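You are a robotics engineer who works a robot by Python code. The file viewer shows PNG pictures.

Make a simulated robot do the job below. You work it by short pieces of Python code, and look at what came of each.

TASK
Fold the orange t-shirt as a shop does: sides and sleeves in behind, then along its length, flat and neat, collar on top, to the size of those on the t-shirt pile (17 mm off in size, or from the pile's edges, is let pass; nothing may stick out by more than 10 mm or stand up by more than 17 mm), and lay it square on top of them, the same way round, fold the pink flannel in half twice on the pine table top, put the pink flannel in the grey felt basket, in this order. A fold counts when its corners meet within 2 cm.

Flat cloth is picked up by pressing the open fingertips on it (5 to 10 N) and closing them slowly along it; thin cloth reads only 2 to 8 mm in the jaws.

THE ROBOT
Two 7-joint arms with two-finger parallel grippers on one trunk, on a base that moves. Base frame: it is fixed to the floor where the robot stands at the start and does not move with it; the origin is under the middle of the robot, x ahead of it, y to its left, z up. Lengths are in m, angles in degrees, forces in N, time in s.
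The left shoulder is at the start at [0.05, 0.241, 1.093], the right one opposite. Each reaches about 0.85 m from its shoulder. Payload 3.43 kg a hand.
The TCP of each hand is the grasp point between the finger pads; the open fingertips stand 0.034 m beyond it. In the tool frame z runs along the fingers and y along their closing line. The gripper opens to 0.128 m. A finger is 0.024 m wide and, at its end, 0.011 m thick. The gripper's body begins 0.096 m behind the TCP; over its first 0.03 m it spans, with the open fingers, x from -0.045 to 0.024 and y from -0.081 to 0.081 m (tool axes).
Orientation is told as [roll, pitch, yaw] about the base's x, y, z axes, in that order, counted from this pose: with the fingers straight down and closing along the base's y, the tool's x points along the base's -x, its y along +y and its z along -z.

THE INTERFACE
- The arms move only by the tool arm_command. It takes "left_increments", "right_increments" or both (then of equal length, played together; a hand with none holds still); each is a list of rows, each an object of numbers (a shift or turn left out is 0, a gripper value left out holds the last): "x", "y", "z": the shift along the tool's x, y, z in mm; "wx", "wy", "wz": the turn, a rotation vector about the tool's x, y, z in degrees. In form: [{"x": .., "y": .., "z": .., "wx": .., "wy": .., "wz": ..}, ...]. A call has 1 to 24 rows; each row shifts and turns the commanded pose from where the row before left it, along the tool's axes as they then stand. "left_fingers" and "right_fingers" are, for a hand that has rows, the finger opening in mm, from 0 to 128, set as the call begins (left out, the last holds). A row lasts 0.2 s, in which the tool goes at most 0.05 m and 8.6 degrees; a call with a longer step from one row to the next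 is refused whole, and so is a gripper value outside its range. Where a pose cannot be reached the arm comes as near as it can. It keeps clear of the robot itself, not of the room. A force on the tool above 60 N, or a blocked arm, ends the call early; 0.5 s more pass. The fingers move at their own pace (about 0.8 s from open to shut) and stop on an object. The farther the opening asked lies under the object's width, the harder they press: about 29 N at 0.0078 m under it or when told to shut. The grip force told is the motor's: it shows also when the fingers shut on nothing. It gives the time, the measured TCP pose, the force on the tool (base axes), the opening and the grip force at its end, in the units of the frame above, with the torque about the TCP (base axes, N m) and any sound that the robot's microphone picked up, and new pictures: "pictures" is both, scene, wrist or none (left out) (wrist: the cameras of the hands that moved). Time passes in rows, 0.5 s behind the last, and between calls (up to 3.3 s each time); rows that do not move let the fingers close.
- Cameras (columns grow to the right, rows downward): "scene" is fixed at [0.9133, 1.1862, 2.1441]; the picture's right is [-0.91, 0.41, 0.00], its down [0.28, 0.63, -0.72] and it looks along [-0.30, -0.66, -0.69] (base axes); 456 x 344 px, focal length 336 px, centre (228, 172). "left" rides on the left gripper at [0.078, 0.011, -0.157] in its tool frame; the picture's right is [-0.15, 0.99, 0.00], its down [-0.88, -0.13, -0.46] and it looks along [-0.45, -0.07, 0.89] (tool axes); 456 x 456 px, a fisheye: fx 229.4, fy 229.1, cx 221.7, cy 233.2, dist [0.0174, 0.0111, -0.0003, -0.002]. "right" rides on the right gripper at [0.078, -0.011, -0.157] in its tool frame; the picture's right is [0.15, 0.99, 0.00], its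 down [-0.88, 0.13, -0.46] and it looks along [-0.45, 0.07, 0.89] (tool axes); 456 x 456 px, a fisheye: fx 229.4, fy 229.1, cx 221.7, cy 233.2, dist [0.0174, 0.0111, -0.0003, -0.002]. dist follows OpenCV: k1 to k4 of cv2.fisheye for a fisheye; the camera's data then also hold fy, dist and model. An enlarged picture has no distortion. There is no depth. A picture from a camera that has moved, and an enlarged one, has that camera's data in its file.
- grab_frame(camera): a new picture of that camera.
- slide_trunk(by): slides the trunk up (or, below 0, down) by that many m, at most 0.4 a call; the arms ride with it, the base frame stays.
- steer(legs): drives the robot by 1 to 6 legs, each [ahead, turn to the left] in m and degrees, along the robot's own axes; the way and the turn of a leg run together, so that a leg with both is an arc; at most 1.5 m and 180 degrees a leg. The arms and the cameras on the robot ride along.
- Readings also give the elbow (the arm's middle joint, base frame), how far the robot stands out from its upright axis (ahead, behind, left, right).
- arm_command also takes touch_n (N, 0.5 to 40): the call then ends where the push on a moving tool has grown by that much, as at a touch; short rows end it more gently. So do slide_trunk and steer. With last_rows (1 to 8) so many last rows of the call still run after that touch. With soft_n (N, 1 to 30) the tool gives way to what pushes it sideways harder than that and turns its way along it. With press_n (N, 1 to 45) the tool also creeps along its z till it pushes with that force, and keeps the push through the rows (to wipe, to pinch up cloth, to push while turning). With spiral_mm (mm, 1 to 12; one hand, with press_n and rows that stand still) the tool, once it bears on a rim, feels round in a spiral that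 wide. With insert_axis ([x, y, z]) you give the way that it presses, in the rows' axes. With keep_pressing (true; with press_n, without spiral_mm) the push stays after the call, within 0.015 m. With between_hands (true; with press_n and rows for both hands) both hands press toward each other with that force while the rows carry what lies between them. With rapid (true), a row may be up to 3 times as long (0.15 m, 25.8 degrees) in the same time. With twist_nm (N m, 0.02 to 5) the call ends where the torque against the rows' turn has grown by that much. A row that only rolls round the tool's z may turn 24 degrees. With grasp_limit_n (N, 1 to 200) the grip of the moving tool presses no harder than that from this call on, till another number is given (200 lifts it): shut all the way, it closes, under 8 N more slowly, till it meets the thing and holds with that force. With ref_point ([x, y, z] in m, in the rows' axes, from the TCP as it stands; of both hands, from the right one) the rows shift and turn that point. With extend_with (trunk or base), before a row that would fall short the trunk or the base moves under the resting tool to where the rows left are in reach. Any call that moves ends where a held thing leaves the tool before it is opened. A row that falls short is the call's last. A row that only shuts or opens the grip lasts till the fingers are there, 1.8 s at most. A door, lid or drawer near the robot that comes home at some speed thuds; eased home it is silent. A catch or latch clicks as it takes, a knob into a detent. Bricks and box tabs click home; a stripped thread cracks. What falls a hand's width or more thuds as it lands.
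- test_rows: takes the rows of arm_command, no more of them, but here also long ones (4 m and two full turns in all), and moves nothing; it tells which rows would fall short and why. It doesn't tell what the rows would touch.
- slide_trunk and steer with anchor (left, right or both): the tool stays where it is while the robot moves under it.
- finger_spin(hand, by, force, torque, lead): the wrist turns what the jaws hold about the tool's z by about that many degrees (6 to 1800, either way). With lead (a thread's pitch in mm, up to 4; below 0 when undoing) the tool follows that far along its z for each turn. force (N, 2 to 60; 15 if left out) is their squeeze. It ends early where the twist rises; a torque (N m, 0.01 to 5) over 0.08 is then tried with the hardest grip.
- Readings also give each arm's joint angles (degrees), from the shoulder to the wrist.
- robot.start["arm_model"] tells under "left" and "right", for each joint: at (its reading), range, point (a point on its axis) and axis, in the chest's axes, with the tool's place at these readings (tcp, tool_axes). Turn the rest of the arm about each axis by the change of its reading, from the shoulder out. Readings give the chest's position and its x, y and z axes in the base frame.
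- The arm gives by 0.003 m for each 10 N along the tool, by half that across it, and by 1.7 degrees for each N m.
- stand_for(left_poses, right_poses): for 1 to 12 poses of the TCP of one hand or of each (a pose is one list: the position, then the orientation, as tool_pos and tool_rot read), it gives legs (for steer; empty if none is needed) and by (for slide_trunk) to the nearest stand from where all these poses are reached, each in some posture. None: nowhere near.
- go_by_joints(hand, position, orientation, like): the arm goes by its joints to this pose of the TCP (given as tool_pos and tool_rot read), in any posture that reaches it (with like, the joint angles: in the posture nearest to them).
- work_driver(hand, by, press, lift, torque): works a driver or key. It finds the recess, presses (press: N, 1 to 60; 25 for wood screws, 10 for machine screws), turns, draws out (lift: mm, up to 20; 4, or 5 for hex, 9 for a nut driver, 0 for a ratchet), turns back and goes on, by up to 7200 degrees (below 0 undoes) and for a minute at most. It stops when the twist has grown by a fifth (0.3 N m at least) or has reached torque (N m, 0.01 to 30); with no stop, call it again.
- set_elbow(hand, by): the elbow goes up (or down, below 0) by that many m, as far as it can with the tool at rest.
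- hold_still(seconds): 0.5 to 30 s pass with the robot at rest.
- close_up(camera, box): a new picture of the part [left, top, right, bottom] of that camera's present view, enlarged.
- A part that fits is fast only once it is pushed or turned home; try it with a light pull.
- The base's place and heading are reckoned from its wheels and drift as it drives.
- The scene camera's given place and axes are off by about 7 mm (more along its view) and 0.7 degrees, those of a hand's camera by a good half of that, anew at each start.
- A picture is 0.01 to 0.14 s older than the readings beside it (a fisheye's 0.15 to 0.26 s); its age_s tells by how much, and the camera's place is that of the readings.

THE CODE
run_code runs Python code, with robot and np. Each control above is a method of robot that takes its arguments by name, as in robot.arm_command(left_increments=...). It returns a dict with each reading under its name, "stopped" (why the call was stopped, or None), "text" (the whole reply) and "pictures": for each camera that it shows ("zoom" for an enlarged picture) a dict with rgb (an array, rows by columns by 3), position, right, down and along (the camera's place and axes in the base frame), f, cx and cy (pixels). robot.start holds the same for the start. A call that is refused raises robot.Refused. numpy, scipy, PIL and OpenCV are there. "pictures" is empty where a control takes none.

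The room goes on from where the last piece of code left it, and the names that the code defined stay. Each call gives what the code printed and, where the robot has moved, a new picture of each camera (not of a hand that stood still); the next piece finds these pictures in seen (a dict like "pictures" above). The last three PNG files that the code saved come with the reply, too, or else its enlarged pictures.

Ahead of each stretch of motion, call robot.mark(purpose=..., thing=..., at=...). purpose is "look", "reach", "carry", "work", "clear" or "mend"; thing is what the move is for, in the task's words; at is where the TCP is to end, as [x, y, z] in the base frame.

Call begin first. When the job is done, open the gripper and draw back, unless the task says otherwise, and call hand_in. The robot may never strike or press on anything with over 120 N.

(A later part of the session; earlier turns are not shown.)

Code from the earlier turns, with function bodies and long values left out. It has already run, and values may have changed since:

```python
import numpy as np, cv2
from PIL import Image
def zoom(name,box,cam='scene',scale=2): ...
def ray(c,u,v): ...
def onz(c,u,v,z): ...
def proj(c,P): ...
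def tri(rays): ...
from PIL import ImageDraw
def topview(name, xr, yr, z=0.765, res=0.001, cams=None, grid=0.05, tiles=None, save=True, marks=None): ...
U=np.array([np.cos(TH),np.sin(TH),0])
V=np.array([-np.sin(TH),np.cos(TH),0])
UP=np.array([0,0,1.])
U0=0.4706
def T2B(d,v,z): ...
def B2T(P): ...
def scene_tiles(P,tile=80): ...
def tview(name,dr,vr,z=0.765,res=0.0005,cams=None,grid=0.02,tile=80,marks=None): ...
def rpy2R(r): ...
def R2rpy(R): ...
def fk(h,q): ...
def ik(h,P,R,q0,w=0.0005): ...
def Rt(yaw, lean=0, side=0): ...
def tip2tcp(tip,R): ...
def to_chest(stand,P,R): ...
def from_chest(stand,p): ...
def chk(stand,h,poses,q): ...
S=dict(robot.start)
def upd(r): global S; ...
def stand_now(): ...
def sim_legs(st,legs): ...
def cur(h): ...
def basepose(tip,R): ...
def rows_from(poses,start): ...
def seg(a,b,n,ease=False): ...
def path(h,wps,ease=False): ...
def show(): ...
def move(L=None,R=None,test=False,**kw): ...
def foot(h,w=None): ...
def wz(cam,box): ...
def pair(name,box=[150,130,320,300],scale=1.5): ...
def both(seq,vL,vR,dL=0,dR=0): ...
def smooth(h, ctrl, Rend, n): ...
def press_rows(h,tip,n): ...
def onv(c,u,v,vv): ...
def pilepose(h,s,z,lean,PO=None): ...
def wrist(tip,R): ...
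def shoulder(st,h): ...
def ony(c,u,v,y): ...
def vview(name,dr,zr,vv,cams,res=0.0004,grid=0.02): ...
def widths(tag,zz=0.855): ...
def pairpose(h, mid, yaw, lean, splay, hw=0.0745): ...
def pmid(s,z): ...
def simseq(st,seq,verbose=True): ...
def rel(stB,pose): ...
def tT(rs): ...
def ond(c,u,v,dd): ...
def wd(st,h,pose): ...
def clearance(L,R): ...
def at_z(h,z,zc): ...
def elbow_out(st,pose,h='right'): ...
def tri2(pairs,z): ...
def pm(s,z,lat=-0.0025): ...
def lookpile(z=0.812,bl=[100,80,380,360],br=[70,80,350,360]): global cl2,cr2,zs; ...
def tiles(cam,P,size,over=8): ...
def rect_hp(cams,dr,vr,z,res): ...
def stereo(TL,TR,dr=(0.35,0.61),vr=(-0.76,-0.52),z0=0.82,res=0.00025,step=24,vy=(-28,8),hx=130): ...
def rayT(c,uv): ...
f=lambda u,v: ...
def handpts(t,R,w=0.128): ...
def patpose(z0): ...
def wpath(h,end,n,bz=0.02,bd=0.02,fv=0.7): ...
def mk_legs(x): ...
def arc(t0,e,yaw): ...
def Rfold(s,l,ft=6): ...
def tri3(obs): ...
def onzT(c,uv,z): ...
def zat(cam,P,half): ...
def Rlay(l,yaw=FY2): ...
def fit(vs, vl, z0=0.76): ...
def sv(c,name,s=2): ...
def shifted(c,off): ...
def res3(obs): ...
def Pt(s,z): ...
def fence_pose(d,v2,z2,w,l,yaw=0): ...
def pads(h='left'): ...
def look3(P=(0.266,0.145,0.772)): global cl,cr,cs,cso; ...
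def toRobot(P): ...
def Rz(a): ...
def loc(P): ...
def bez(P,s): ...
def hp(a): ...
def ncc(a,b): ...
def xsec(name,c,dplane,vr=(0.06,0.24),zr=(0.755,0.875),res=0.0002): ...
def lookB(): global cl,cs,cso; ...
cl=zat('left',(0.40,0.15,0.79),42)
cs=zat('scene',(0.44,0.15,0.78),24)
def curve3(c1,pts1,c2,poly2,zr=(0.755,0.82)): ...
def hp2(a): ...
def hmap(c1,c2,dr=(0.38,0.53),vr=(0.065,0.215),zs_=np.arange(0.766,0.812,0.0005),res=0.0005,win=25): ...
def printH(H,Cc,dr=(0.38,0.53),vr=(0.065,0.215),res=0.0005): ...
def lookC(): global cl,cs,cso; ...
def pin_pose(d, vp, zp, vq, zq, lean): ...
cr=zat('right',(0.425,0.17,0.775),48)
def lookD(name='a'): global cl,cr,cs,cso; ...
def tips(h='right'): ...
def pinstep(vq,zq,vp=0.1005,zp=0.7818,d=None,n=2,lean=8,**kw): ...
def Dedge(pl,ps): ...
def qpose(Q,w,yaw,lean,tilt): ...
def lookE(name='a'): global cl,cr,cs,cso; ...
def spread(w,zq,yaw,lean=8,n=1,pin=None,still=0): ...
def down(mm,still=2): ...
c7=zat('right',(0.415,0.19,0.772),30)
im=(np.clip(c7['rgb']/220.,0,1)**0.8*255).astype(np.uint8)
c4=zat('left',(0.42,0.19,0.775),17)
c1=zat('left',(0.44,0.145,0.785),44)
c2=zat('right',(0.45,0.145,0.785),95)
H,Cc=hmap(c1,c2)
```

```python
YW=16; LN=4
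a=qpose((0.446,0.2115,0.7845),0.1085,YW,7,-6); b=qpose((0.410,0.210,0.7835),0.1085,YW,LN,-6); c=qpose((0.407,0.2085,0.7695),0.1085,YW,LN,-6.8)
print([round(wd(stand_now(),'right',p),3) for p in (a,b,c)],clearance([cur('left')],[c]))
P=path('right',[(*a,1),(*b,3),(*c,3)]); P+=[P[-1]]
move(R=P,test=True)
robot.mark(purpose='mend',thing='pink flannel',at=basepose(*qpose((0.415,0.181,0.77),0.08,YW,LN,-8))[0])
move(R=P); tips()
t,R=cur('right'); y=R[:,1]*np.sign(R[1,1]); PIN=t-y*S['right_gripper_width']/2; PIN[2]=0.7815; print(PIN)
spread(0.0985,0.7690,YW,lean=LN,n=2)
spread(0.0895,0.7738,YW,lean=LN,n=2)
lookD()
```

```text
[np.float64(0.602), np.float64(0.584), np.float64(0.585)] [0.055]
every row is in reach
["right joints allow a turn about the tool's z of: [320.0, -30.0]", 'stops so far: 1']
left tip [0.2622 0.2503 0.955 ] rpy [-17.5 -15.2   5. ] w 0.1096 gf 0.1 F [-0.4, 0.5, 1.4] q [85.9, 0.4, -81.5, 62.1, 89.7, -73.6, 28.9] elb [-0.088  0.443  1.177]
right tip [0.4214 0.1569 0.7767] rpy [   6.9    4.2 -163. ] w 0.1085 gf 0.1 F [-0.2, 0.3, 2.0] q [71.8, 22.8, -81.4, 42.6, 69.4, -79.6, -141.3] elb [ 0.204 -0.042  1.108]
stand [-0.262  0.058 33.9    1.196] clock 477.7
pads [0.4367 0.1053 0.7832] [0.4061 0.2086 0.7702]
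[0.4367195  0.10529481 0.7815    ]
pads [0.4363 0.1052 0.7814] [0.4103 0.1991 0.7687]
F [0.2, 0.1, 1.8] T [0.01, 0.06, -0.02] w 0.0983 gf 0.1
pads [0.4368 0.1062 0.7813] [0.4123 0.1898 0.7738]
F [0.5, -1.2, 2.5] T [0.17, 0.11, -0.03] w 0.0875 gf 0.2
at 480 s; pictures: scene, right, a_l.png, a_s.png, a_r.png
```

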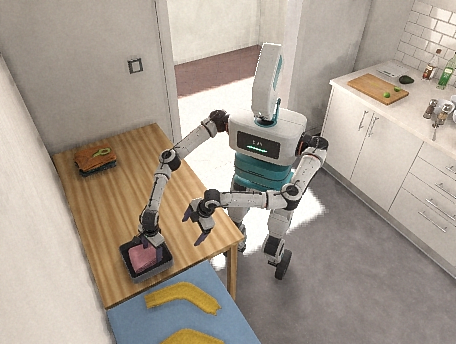

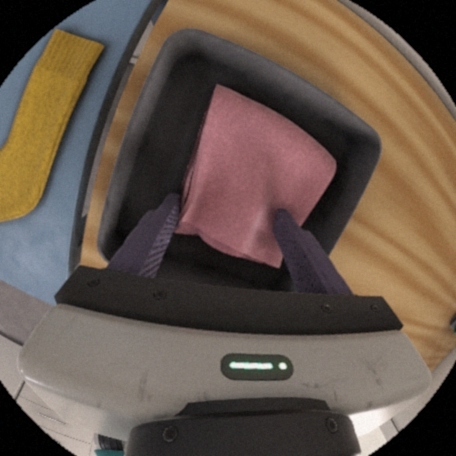

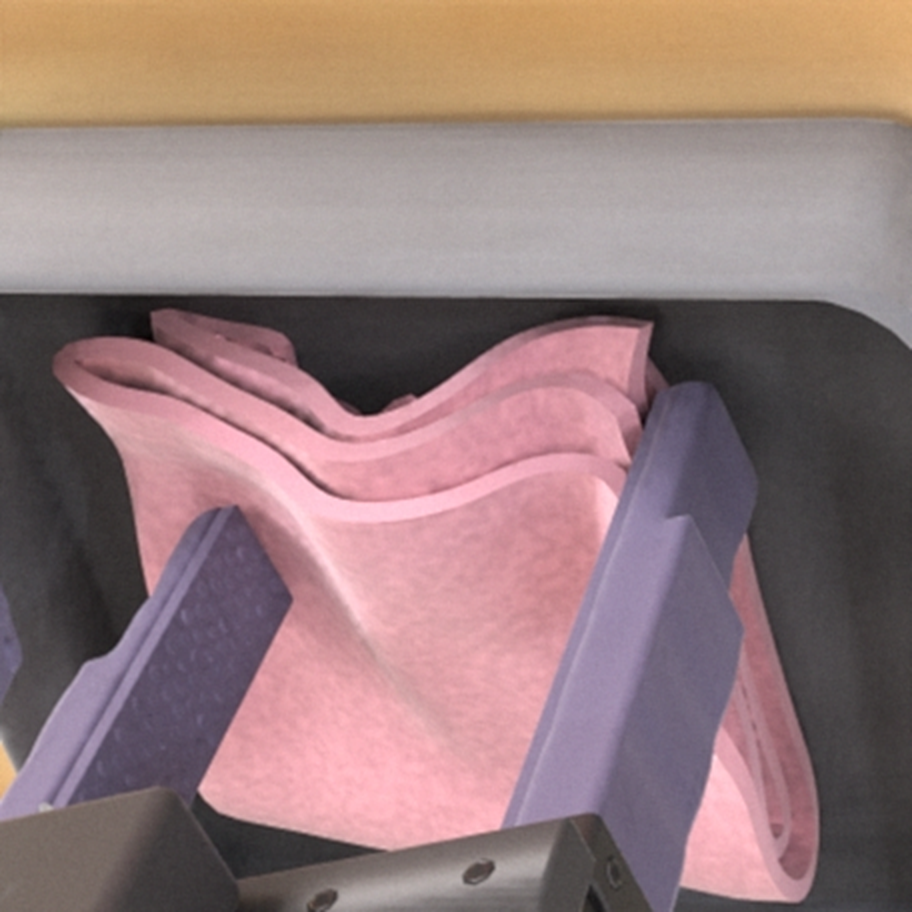

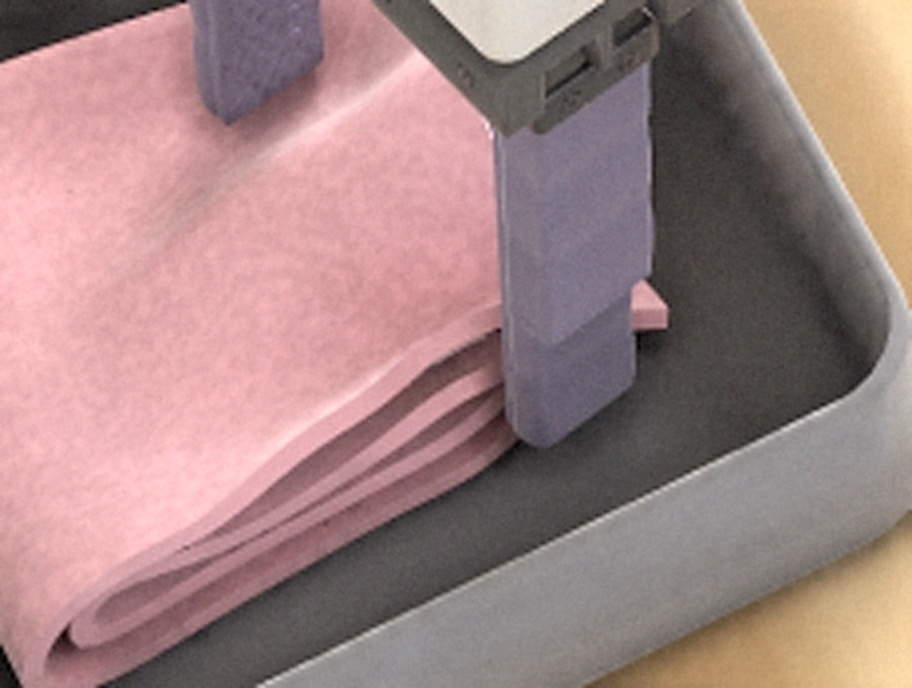

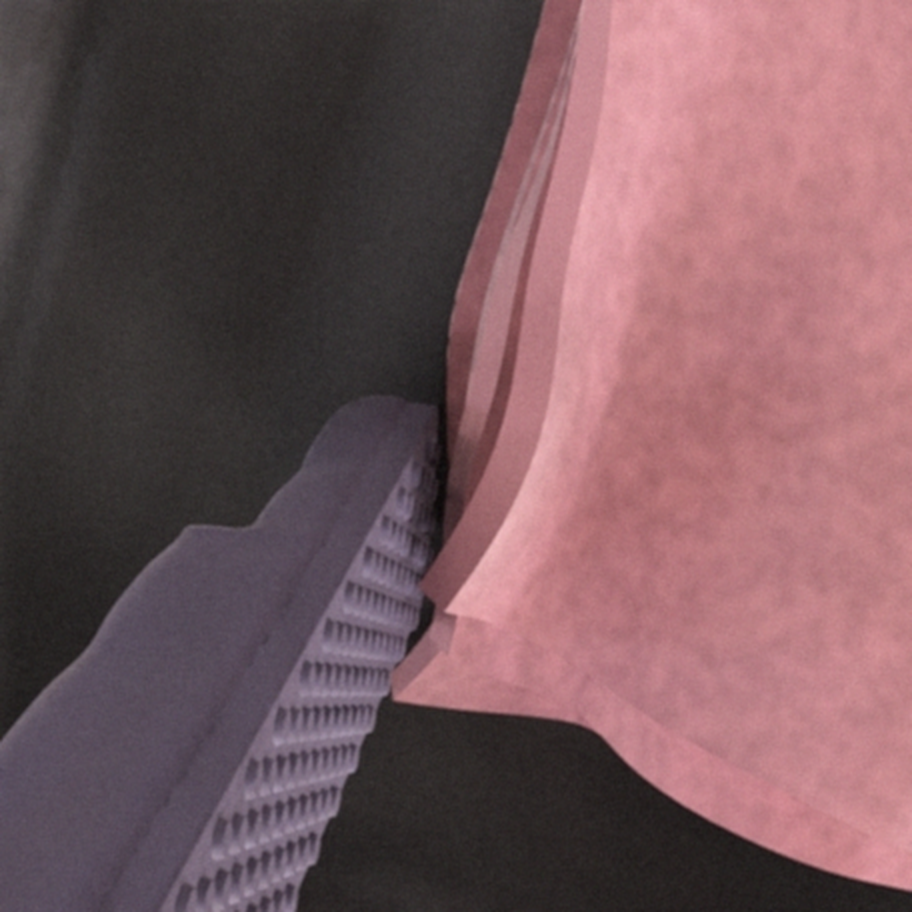

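```python
for uv in [(648,357),(667,385),(750,540),(775,630)]: print('D',np.round(onzT(cl,uv,0.7655),4),np.round(onzT(cl,uv,0.769),4))
for uv in [(540,0),(500,170),(462,270),(448,340),(447,420),(445,500)]: print('Dr',np.round(onzT(cr,uv,0.767),4))
print('C',res3([(cl,(642,330)),(cr,(393,700))]),'B',res3([(cl,(622,420)),(cr,(452,655))]))
c4=zat('left',(0.40,0.18,0.775),13); sv(c4,'b_l')
c7=zat('right',(0.408,0.186,0.772),24); im=(np.clip(c7['rgb']/220.,0,1)**0.7*255).astype(np.uint8); Image.fromarray(im).resize((912,912),Image.LANCZOS).save('b_r.png')
```

```text
D [0.3978 0.1834 0.7655] [0.3951 0.1847 0.769 ]
D [0.4039 0.1861 0.7655] [0.4011 0.1873 0.769 ]
D [0.4394 0.1974 0.7655] [0.4363 0.1985 0.769 ]
D [0.4621 0.1999 0.7655] [0.4588 0.201  0.769 ]
Dr [0.4687 0.1995 0.767 ]
Dr [0.4504 0.1969 0.767 ]
Dr [0.4384 0.1968 0.767 ]
Dr [0.4302 0.1954 0.767 ]
Dr [0.4213 0.1922 0.767 ]
Dr [0.4121 0.1889 0.767 ]
C (array([0.3871, 0.1857, 0.772 ]), array([0.0003, 0.0003])) B (array([0.3994, 0.1824, 0.7815]), array([0.0002, 0.0002]))
at 480 s; pictures: b_l.png, b_r.png
```

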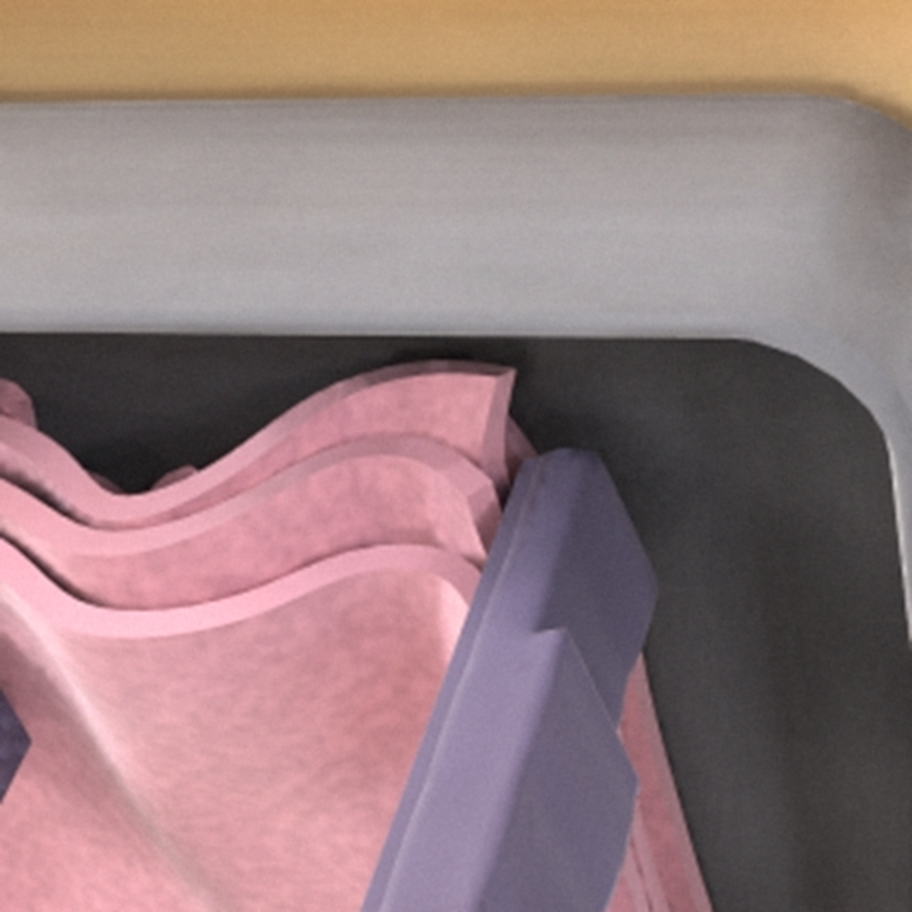

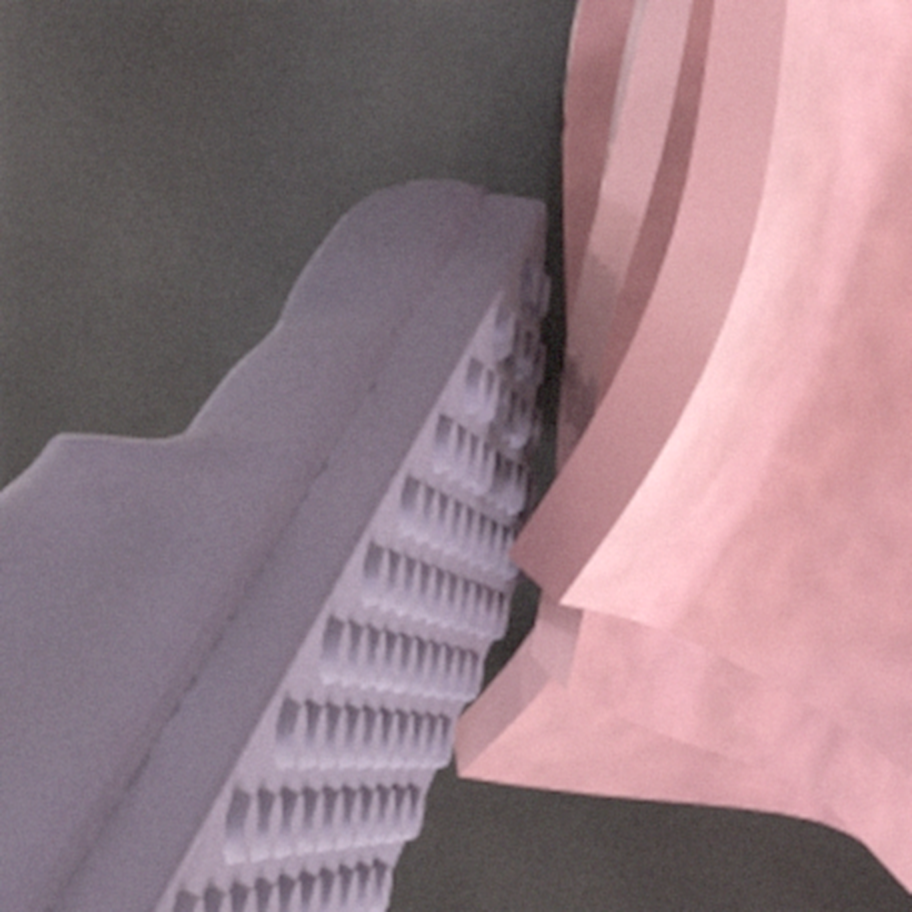

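```python
PIN=np.array([0.4368,0.1058,0.7812])
spread(0.0815,0.7800,YW,lean=LN,n=2)
lookD()
```

```text
pads [0.4371 0.1065 0.7816] [0.4151 0.1839 0.7808]
F [0.3, 0.0, 1.0] T [0.02, 0.16, 0.04] w 0.0805 gf 0.0
at 481 s; pictures: scene, right, a_l.png, a_s.png, a_r.png
```

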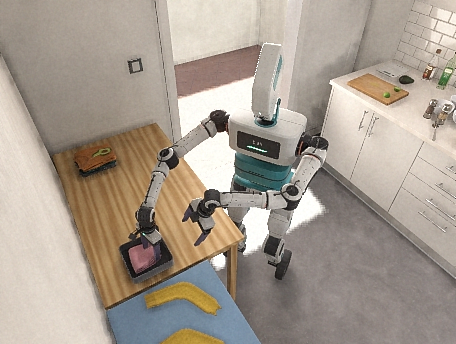

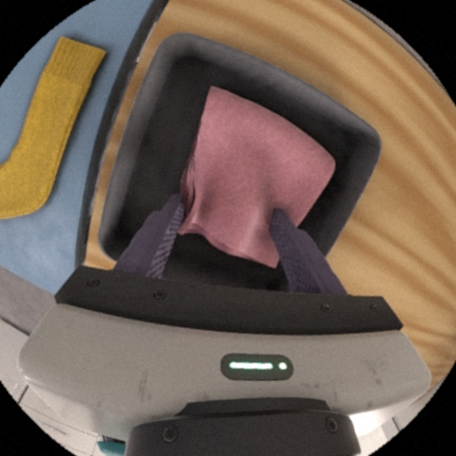

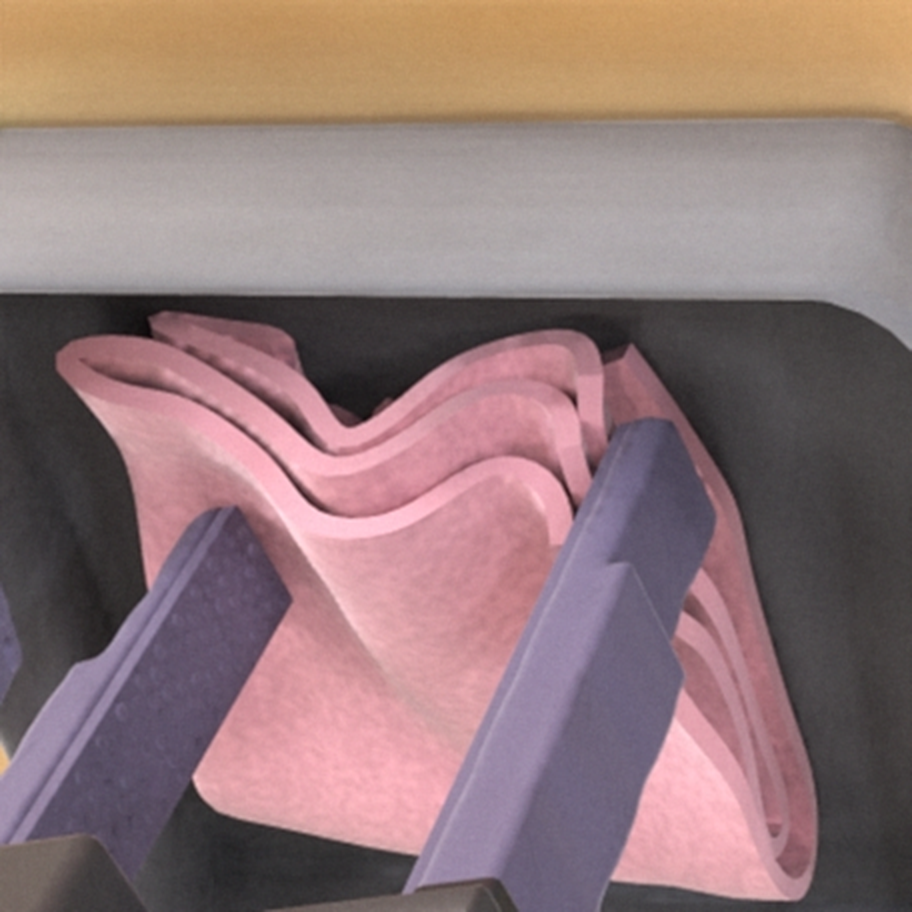

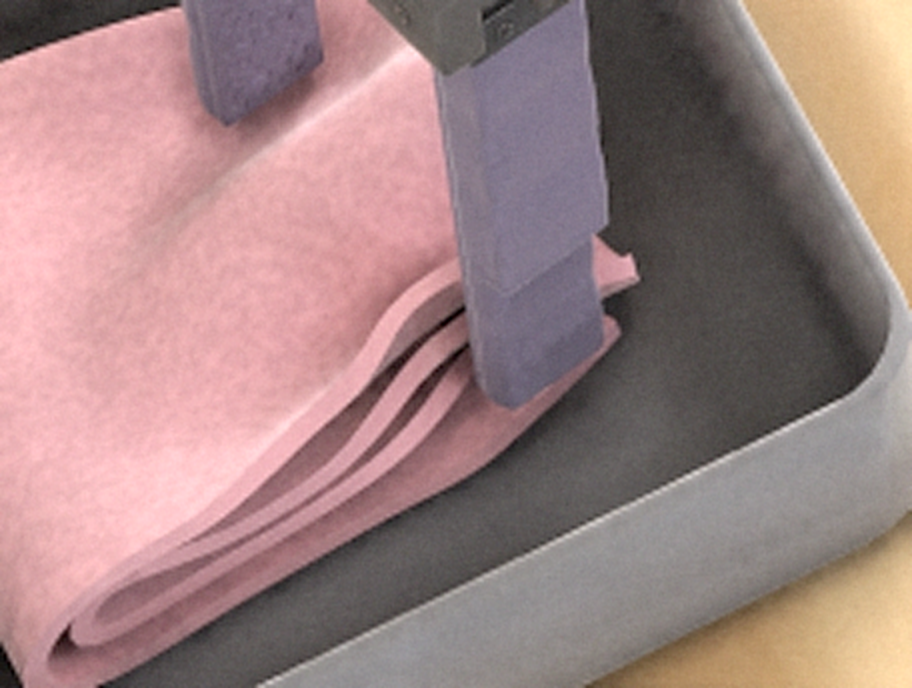

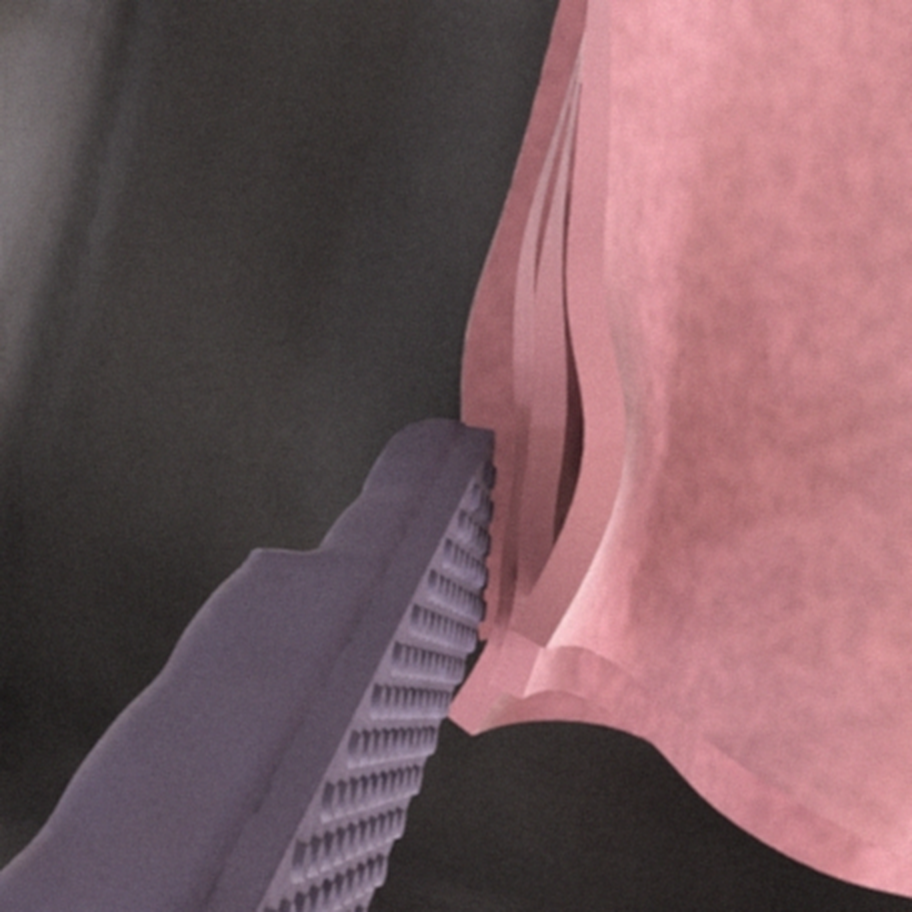

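```python
for uv in [(631,345),(665,390),(700,440),(735,500),(750,560)]: print('D',np.round(onzT(cl,uv,0.7655),4),np.round(onzT(cl,uv,0.769),4))
for uv in [(500,220),(472,305),(461,370),(461,420),(483,640)]: print('Dr',np.round(onzT(cr,uv,0.768),4))
print('D',res3([(cl,(628,353)),(shifted(cs,(-0.0055,0.0165)),(620,322))]))
print('C',res3([(cl,(580,408)),(cr,(474,735))]),'A',res3([(cl,(552,545)),(cr,(548,648))]))
```

```text
D [0.3955 0.1805 0.7655] [0.3928 0.1818 0.769 ]
D [0.4052 0.1854 0.7655] [0.4024 0.1867 0.769 ]
D [0.4162 0.1905 0.7655] [0.4134 0.1917 0.769 ]
D [0.43   0.1955 0.7655] [0.427  0.1966 0.769 ]
D [0.4446 0.1968 0.7655] [0.4414 0.1979 0.769 ]
Dr [0.447  0.1963 0.768 ]
Dr [0.4364 0.1959 0.768 ]
Dr [0.4286 0.1944 0.768 ]
Dr [0.4229 0.1923 0.768 ]
Dr [0.3971 0.1799 0.768 ]
D (array([0.3943, 0.1813, 0.7692]), array([0.0002, 0.0002]))
C (array([0.393 , 0.177 , 0.7868]), array([0.0003, 0.0003])) A (array([0.4123, 0.1731, 0.8005]), array([0.0001, 0.0001]))
at 481 s; pictures: none, as the robot has not moved
```

```python
spread(0.0860,0.7800,YW,lean=LN,n=1)
lookD()
```

```text
pads [0.4368 0.1052 0.7811] [0.413  0.1883 0.7798]
F [-1.0, -0.5, 2.3] T [0.09, -0.23, 0.05] w 0.0864 gf 0.1
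at 481 s; pictures: scene, right, a_l.png, a_s.png, a_r.png
```

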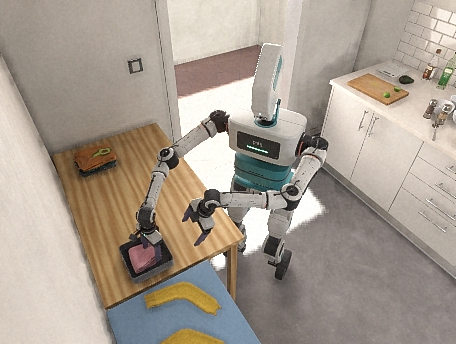

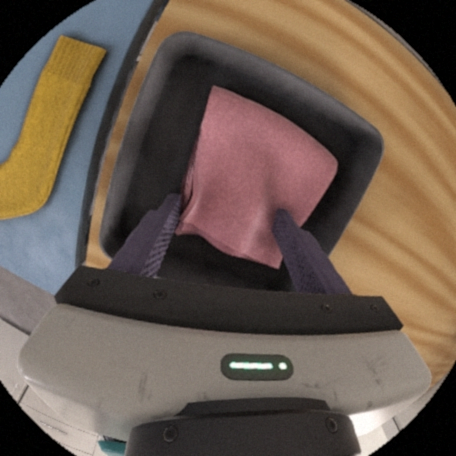

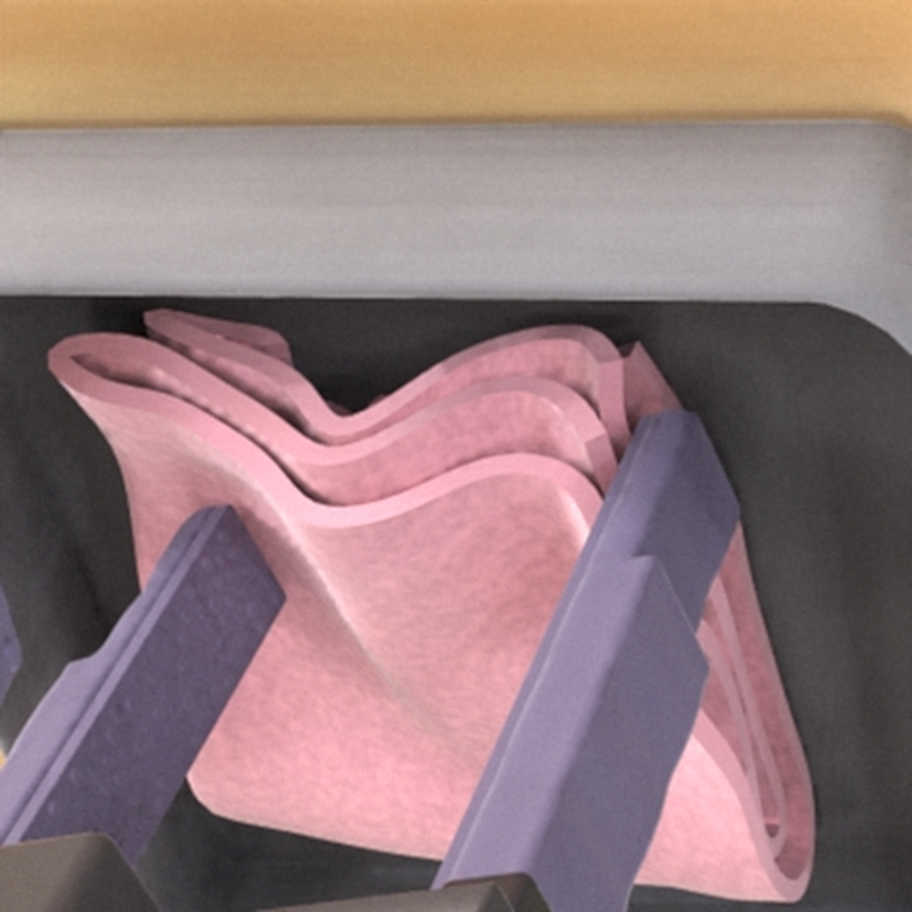

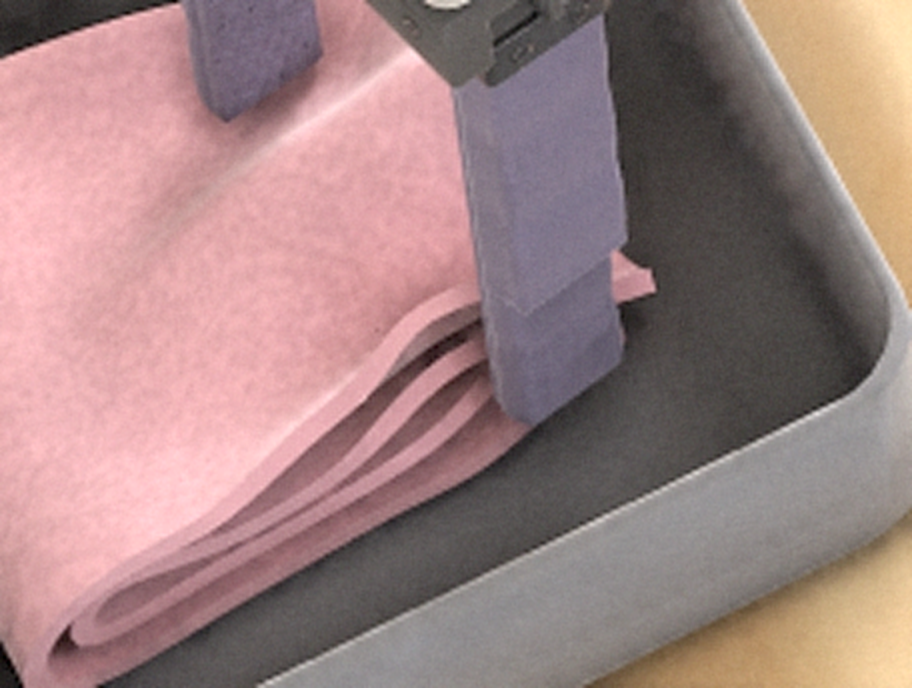

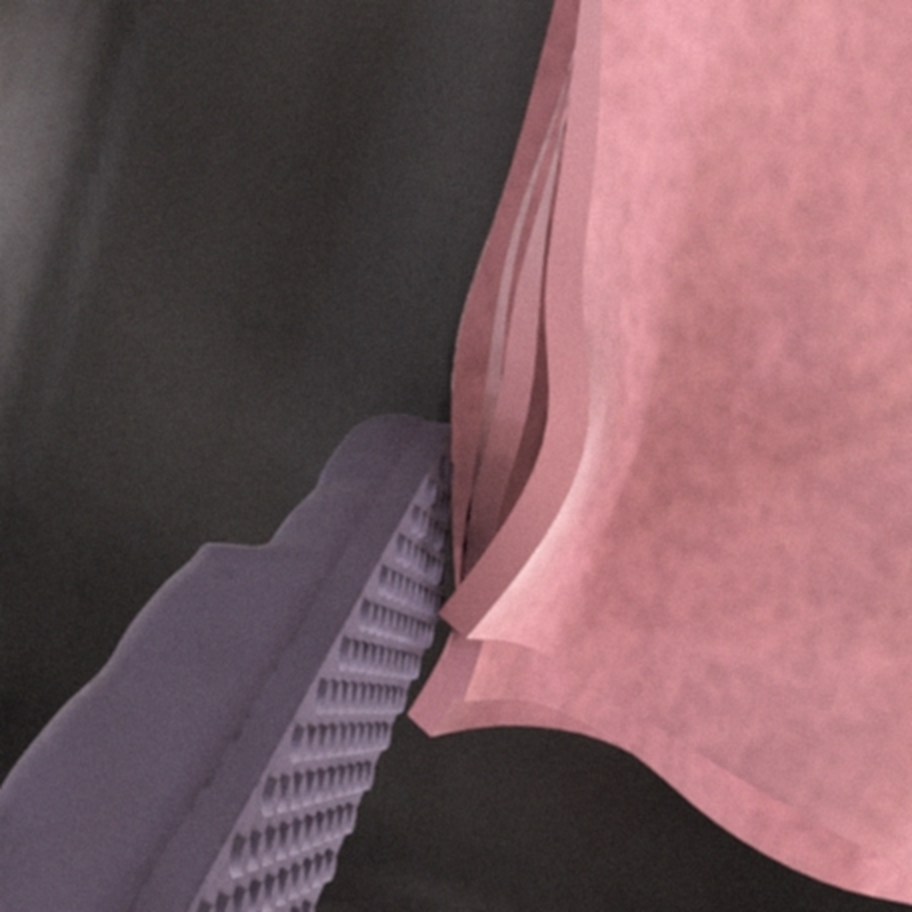

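```python
robot.mark(purpose='mend',thing='pink flannel',at=basepose(*qpose((0.431,0.205,0.78),0.10,12,7,-6))[0])
PIN=np.array([0.4368,0.1056,0.7815])
spread(0.0950,0.7770,YW,lean=LN,n=1)
spread(0.1040,0.7760,YW-1,lean=LN,n=1)
lookD()
```

```text
pads [0.4362 0.106  0.7817] [0.4101 0.1975 0.777 ]
F [-0.8, 0.1, 2.0] T [0.07, -0.19, 0.04] w 0.0952 gf 0.0
pads [0.4374 0.105  0.7807] [0.4097 0.2054 0.7756]
F [0.0, -0.7, 2.4] T [0.12, -0.03, 0.01] w 0.1042 gf 0.1
at 483 s; pictures: scene, right, a_l.png, a_s.png, a_r.png
```

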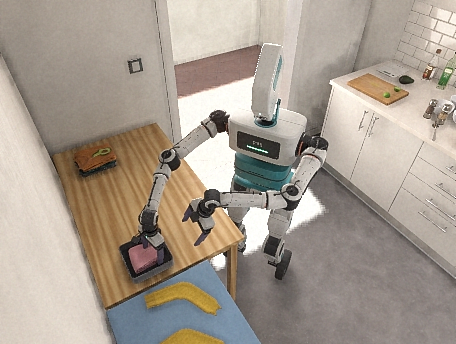

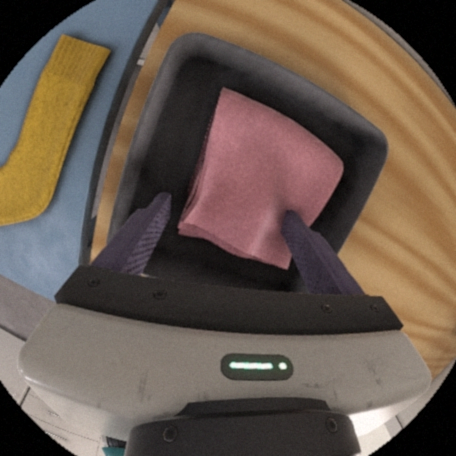

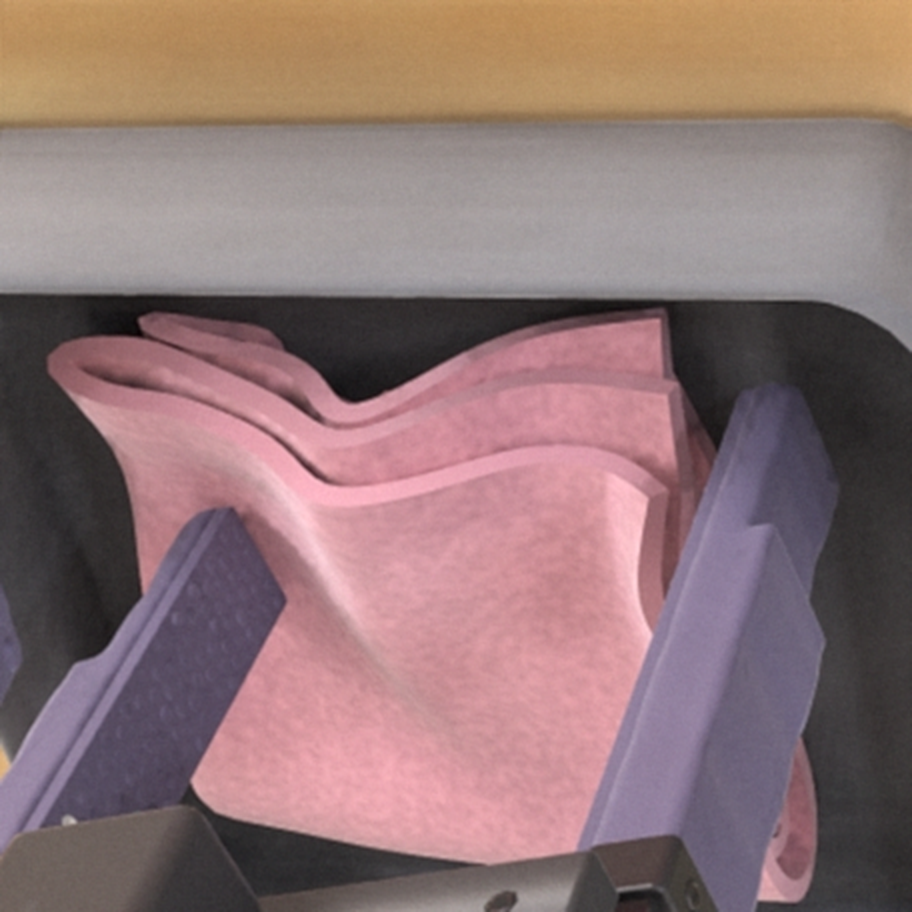

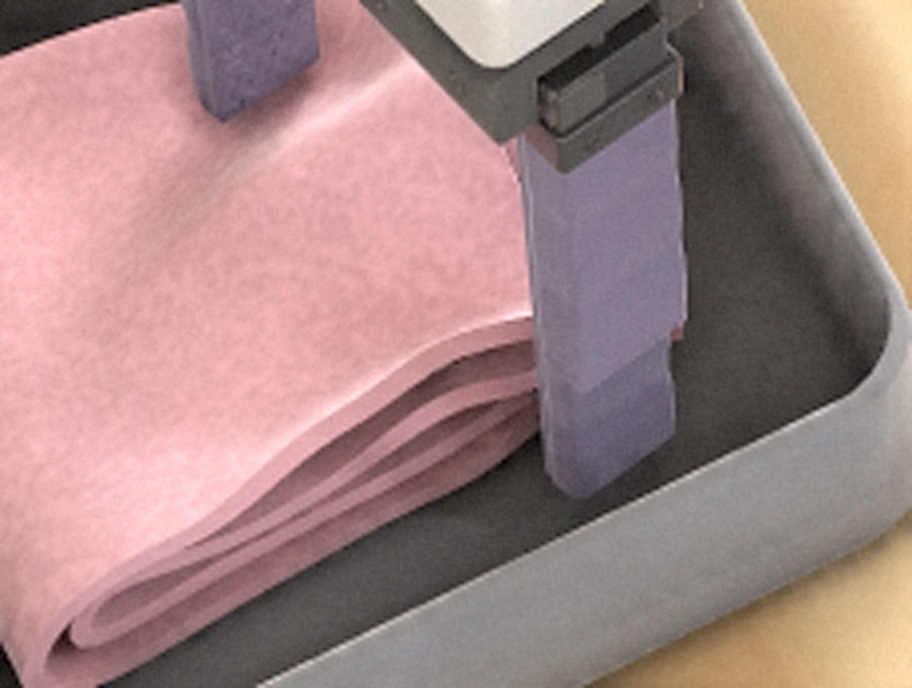

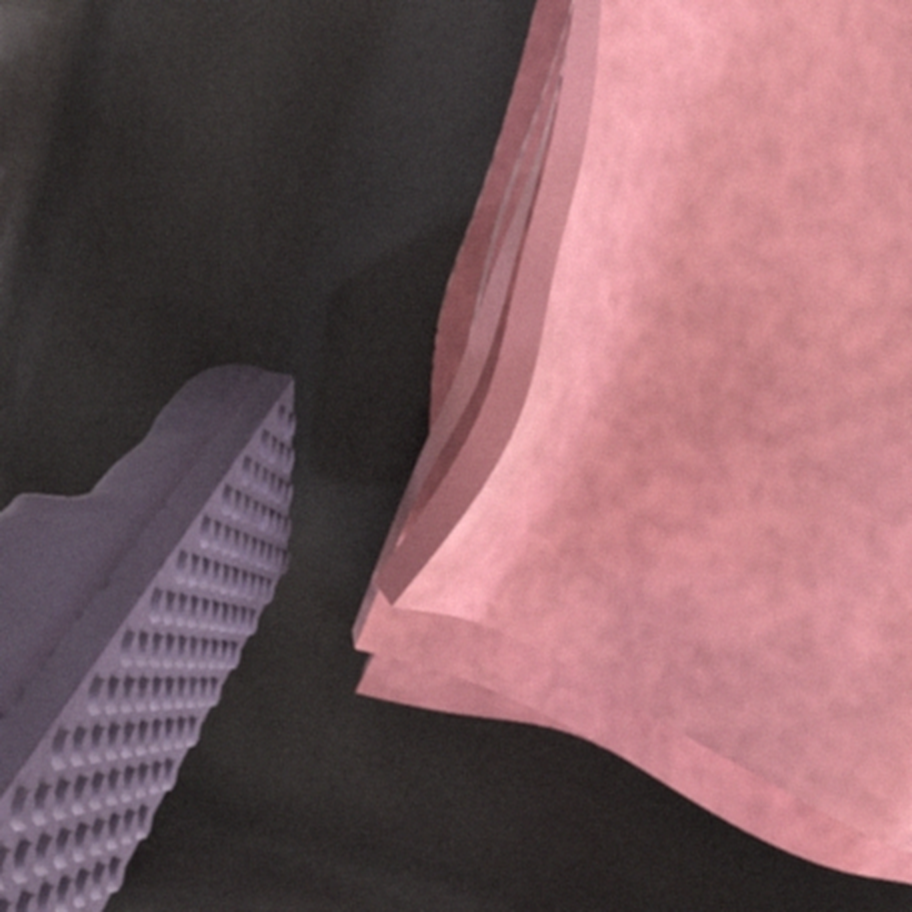

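```python
print('A',res3([(cl,(650,498)),(cr,(394,604))]),'B',res3([(cl,(669,392)),(cr,(356,648))]),'C',res3([(cl,(662,318)),(cr,(357,692))]))
for uv in [(683,390),(700,420),(715,450)]: print('D',np.round(onzT(cl,uv,0.7655),4),np.round(onzT(cl,uv,0.769),4))
for uv in [(533,0),(490,170),(455,265),(436,330),(430,420)]: print('Dr',np.round(onzT(cr,uv,0.767),4))
for uv in [(545,80),(510,170),(480,280),(462,350),(430,430),(395,530)]: print('CBr',np.round(onzT(cr,uv,0.773),4),np.round(onzT(cr,uv,0.78),4))
c1=zat('left',(0.44,0.145,0.785),44); c2=zat('right',(0.45,0.145,0.785),95)
H,Cc=hmap(c1,c2); printH(H,Cc)
c7=zat('right',(0.425,0.19,0.772),30); im=(np.clip(c7['rgb']/220.,0,1)**0.8*255).astype(np.uint8); Image.fromarray(im).resize((912,912),Image.LANCZOS).save('b_r.png')
tview('b_t',(0.375,0.53),(0.06,0.22),z=0.775,res=0.0002,cams=[c2])
```

```text
A (array([0.407 , 0.1898, 0.7929]), array([0.0005, 0.0005])) B (array([0.3948, 0.1914, 0.7792]), array([0.0005, 0.0005])) C (array([0.3856, 0.1892, 0.7706]), array([0.0004, 0.0004]))
D [0.405  0.1888 0.7655] [0.4022 0.19   0.769 ]
D [0.4116 0.1911 0.7655] [0.4088 0.1923 0.769 ]
D [0.4184 0.1931 0.7655] [0.4155 0.1942 0.769 ]
Dr [0.4688 0.1993 0.767 ]
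Dr [0.4503 0.1971 0.767 ]
Dr [0.4388 0.1969 0.767 ]
Dr [0.431  0.1963 0.767 ]
Dr [0.4206 0.1932 0.767 ]
CBr [0.4621 0.1951 0.773 ] [0.4627 0.1951 0.78  ]
CBr [0.4519 0.1951 0.773 ] [0.4528 0.1952 0.78  ]
CBr [0.4395 0.1938 0.773 ] [0.4408 0.1939 0.78  ]
CBr [0.4313 0.1929 0.773 ] [0.4329 0.193  0.78  ]
CBr [0.4212 0.1929 0.773 ] [0.4232 0.1931 0.78  ]
CBr [0.4082 0.1925 0.773 ] [0.4106 0.1927 0.78  ]
      205 195 185 175 165 155 145 135 125 115 105  95  85  75
0.520 766 782   .   . 766 767 799 779 780 780 780 780 780 790
0.510 766 768 808   .   .   .   . 801 804 805 808 780 781 782
0.500 811 807   .   .   . 785 785 785 786 786 786 787 788 785
0.490 809 807   .   .   . 783 783 782 782 785 785 787 795 791
0.480 811 810   .   .   . 783 783 783 782 781 783 803 801 797
0.470 792   . 807   . 783 783 785 786 781 781 780 811 807 797
0.460 776 774   . 804 782 784 786   . 788 780 787   . 796 772
0.450 771 768   .   . 783 784 786 790 789 782 778   .   . 778
0.440   .   . 794 787 784 786 779 793 786 779 778 791   .   .
0.430   .   . 796 784 784   . 800 794 790 773 769 769   .   .
0.420   .   . 792 785 786 792 796 797 794 794 766   .   .   .
0.410   .   . 791 783 804 790 789 800 801 787 786   . 780 780
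0.400 786 777 772 779 771 773 770 793 794 783 787 785 775 781
0.390 791 797 771 770 770 772 771 774   . 774 772 771 775 775
at 483 s; pictures: b_r.png, b_t.png
```

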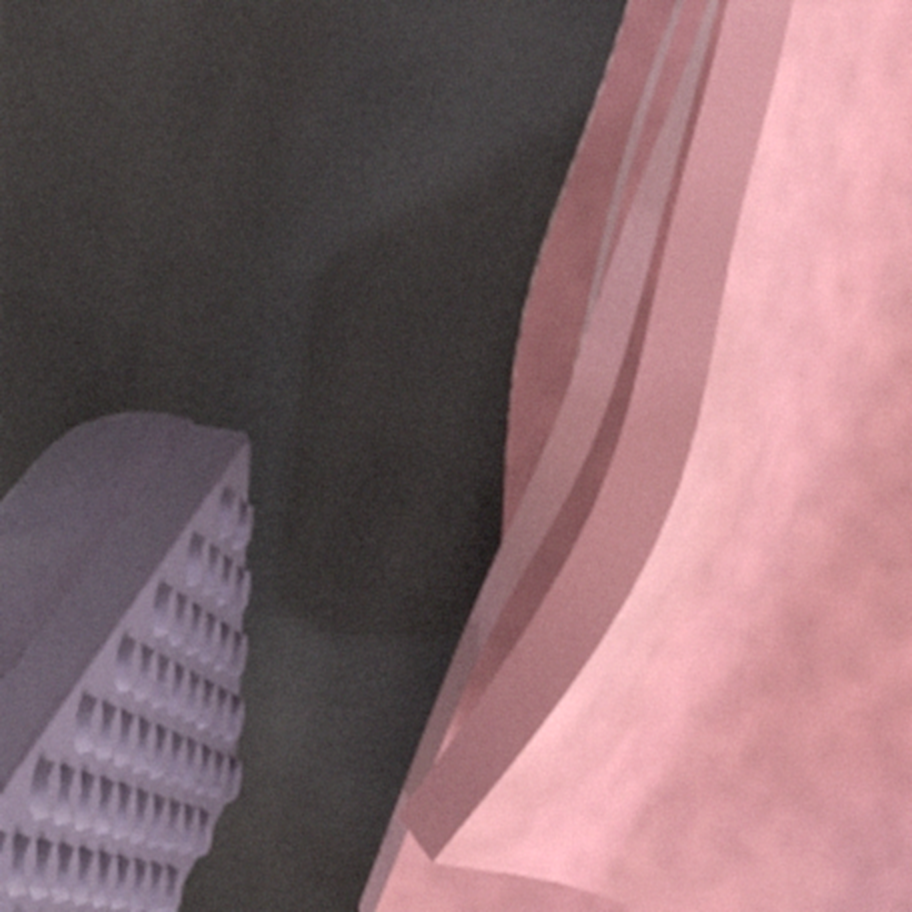

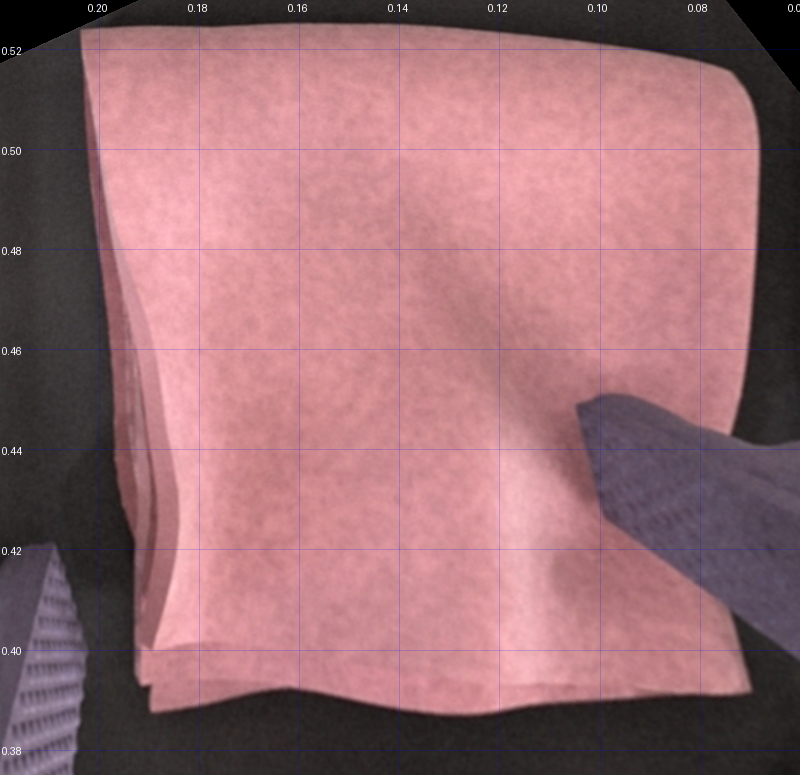

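```python
inner_r=[(394,604),(470,505),(520,420),(540,340),(555,250),(578,170)]
outer_r=[(380,590),(440,490),(478,400),(497,330),(515,250),(540,150)]
inner_l=[(650,498),(641,530),(638,570),(641,610),(652,640)]
for p in curve3(cl,inner_l,cr,inner_r): print('inner',p)
for uv in outer_r: print('outer',np.round(onzT(cr,uv,0.792),4))
for uv in inner_r: print('inner',np.round(onzT(cr,uv,0.795),4))
for uv in [(356,648),(395,530),(430,430),(462,350)]: print('B',np.round(onzT(cr,uv,0.781),4))
c6=zat('scene',(0.43,0.185,0.78),9); c6o=shifted(c6,(-0.0055,0.0165))
def vsec(name,c,vplane,dr=(0.38,0.53),zr=(0.755,0.815),res=0.00015):
    zs_=np.arange(zr[1]-res/2,zr[0],-res); ds=np.arange(dr[1]-res/2,dr[0],-res)
    Zz,Dd=np.meshgrid(zs_,ds,indexing='ij')
    P=(Dd.ravel()[:,None]+U0)*U[None,:]+vplane*V[None,:]+Zz.ravel()[:,None]*UP
    uv=proj(c,P).astype(np.float32)-0.5
    im=cv2.remap(c['rgb'],uv[:,0].reshape(Zz.shape),uv[:,1].reshape(Zz.shape),cv2.INTER_CUBIC)
    im=Image.fromarray((np.clip(im/220.,0,1)**0.85*255).astype(np.uint8)); d=ImageDraw.Draw(im,'RGBA')
    for g in np.arange(0.76,zr[1],0.01):
        y=(zr[1]-g)/res; d.line([0,y,im.width,y],fill=(0,0,255,60)); d.text((2,y-5),'%.2f'%g,fill=(255,255,255,255))
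    for g in np.arange(np.ceil(dr[0]/0.02)*0.02,dr[1],0.02):
        x=(dr[1]-g)/res; d.line([x,0,x,im.height],fill=(0,0,255,60)); d.text((x-10,2),'%.2f'%g,fill=(255,255,255,255))
    im.save(name+'.png')
c6=zat('scene',(0.455,0.19,0.78),14); c6o=shifted(c6,(-0.0055,0.0165)); vsec('b_v',c6o,0.192)
```

```text
inner [0.4166 0.1852 0.7818 4.2474]
inner [0.4188 0.1848 0.788  7.5114]
inner [0.4214 0.1858 0.7956 4.9898]
inner [0.4277 0.1863 0.799  0.3188]
inner [0.4379 0.1861 0.7958 0.4472]
outer [0.4077 0.1921 0.792 ]
outer [0.4208 0.1901 0.792 ]
outer [0.4315 0.1899 0.792 ]
outer [0.439  0.1907 0.792 ]
outer [0.4473 0.192  0.792 ]
outer [0.4573 0.1933 0.792 ]
inner [0.408  0.1903 0.795 ]
inner [0.4214 0.1868 0.795 ]
inner [0.4319 0.1853 0.795 ]
inner [0.4404 0.1865 0.795 ]
inner [0.4493 0.1885 0.795 ]
inner [0.4574 0.1893 0.795 ]
B [0.3957 0.1919 0.781 ]
B [0.411  0.1927 0.781 ]
B [0.4234 0.1931 0.781 ]
B [0.4332 0.193  0.781 ]
at 483 s; pictures: b_v.png
```

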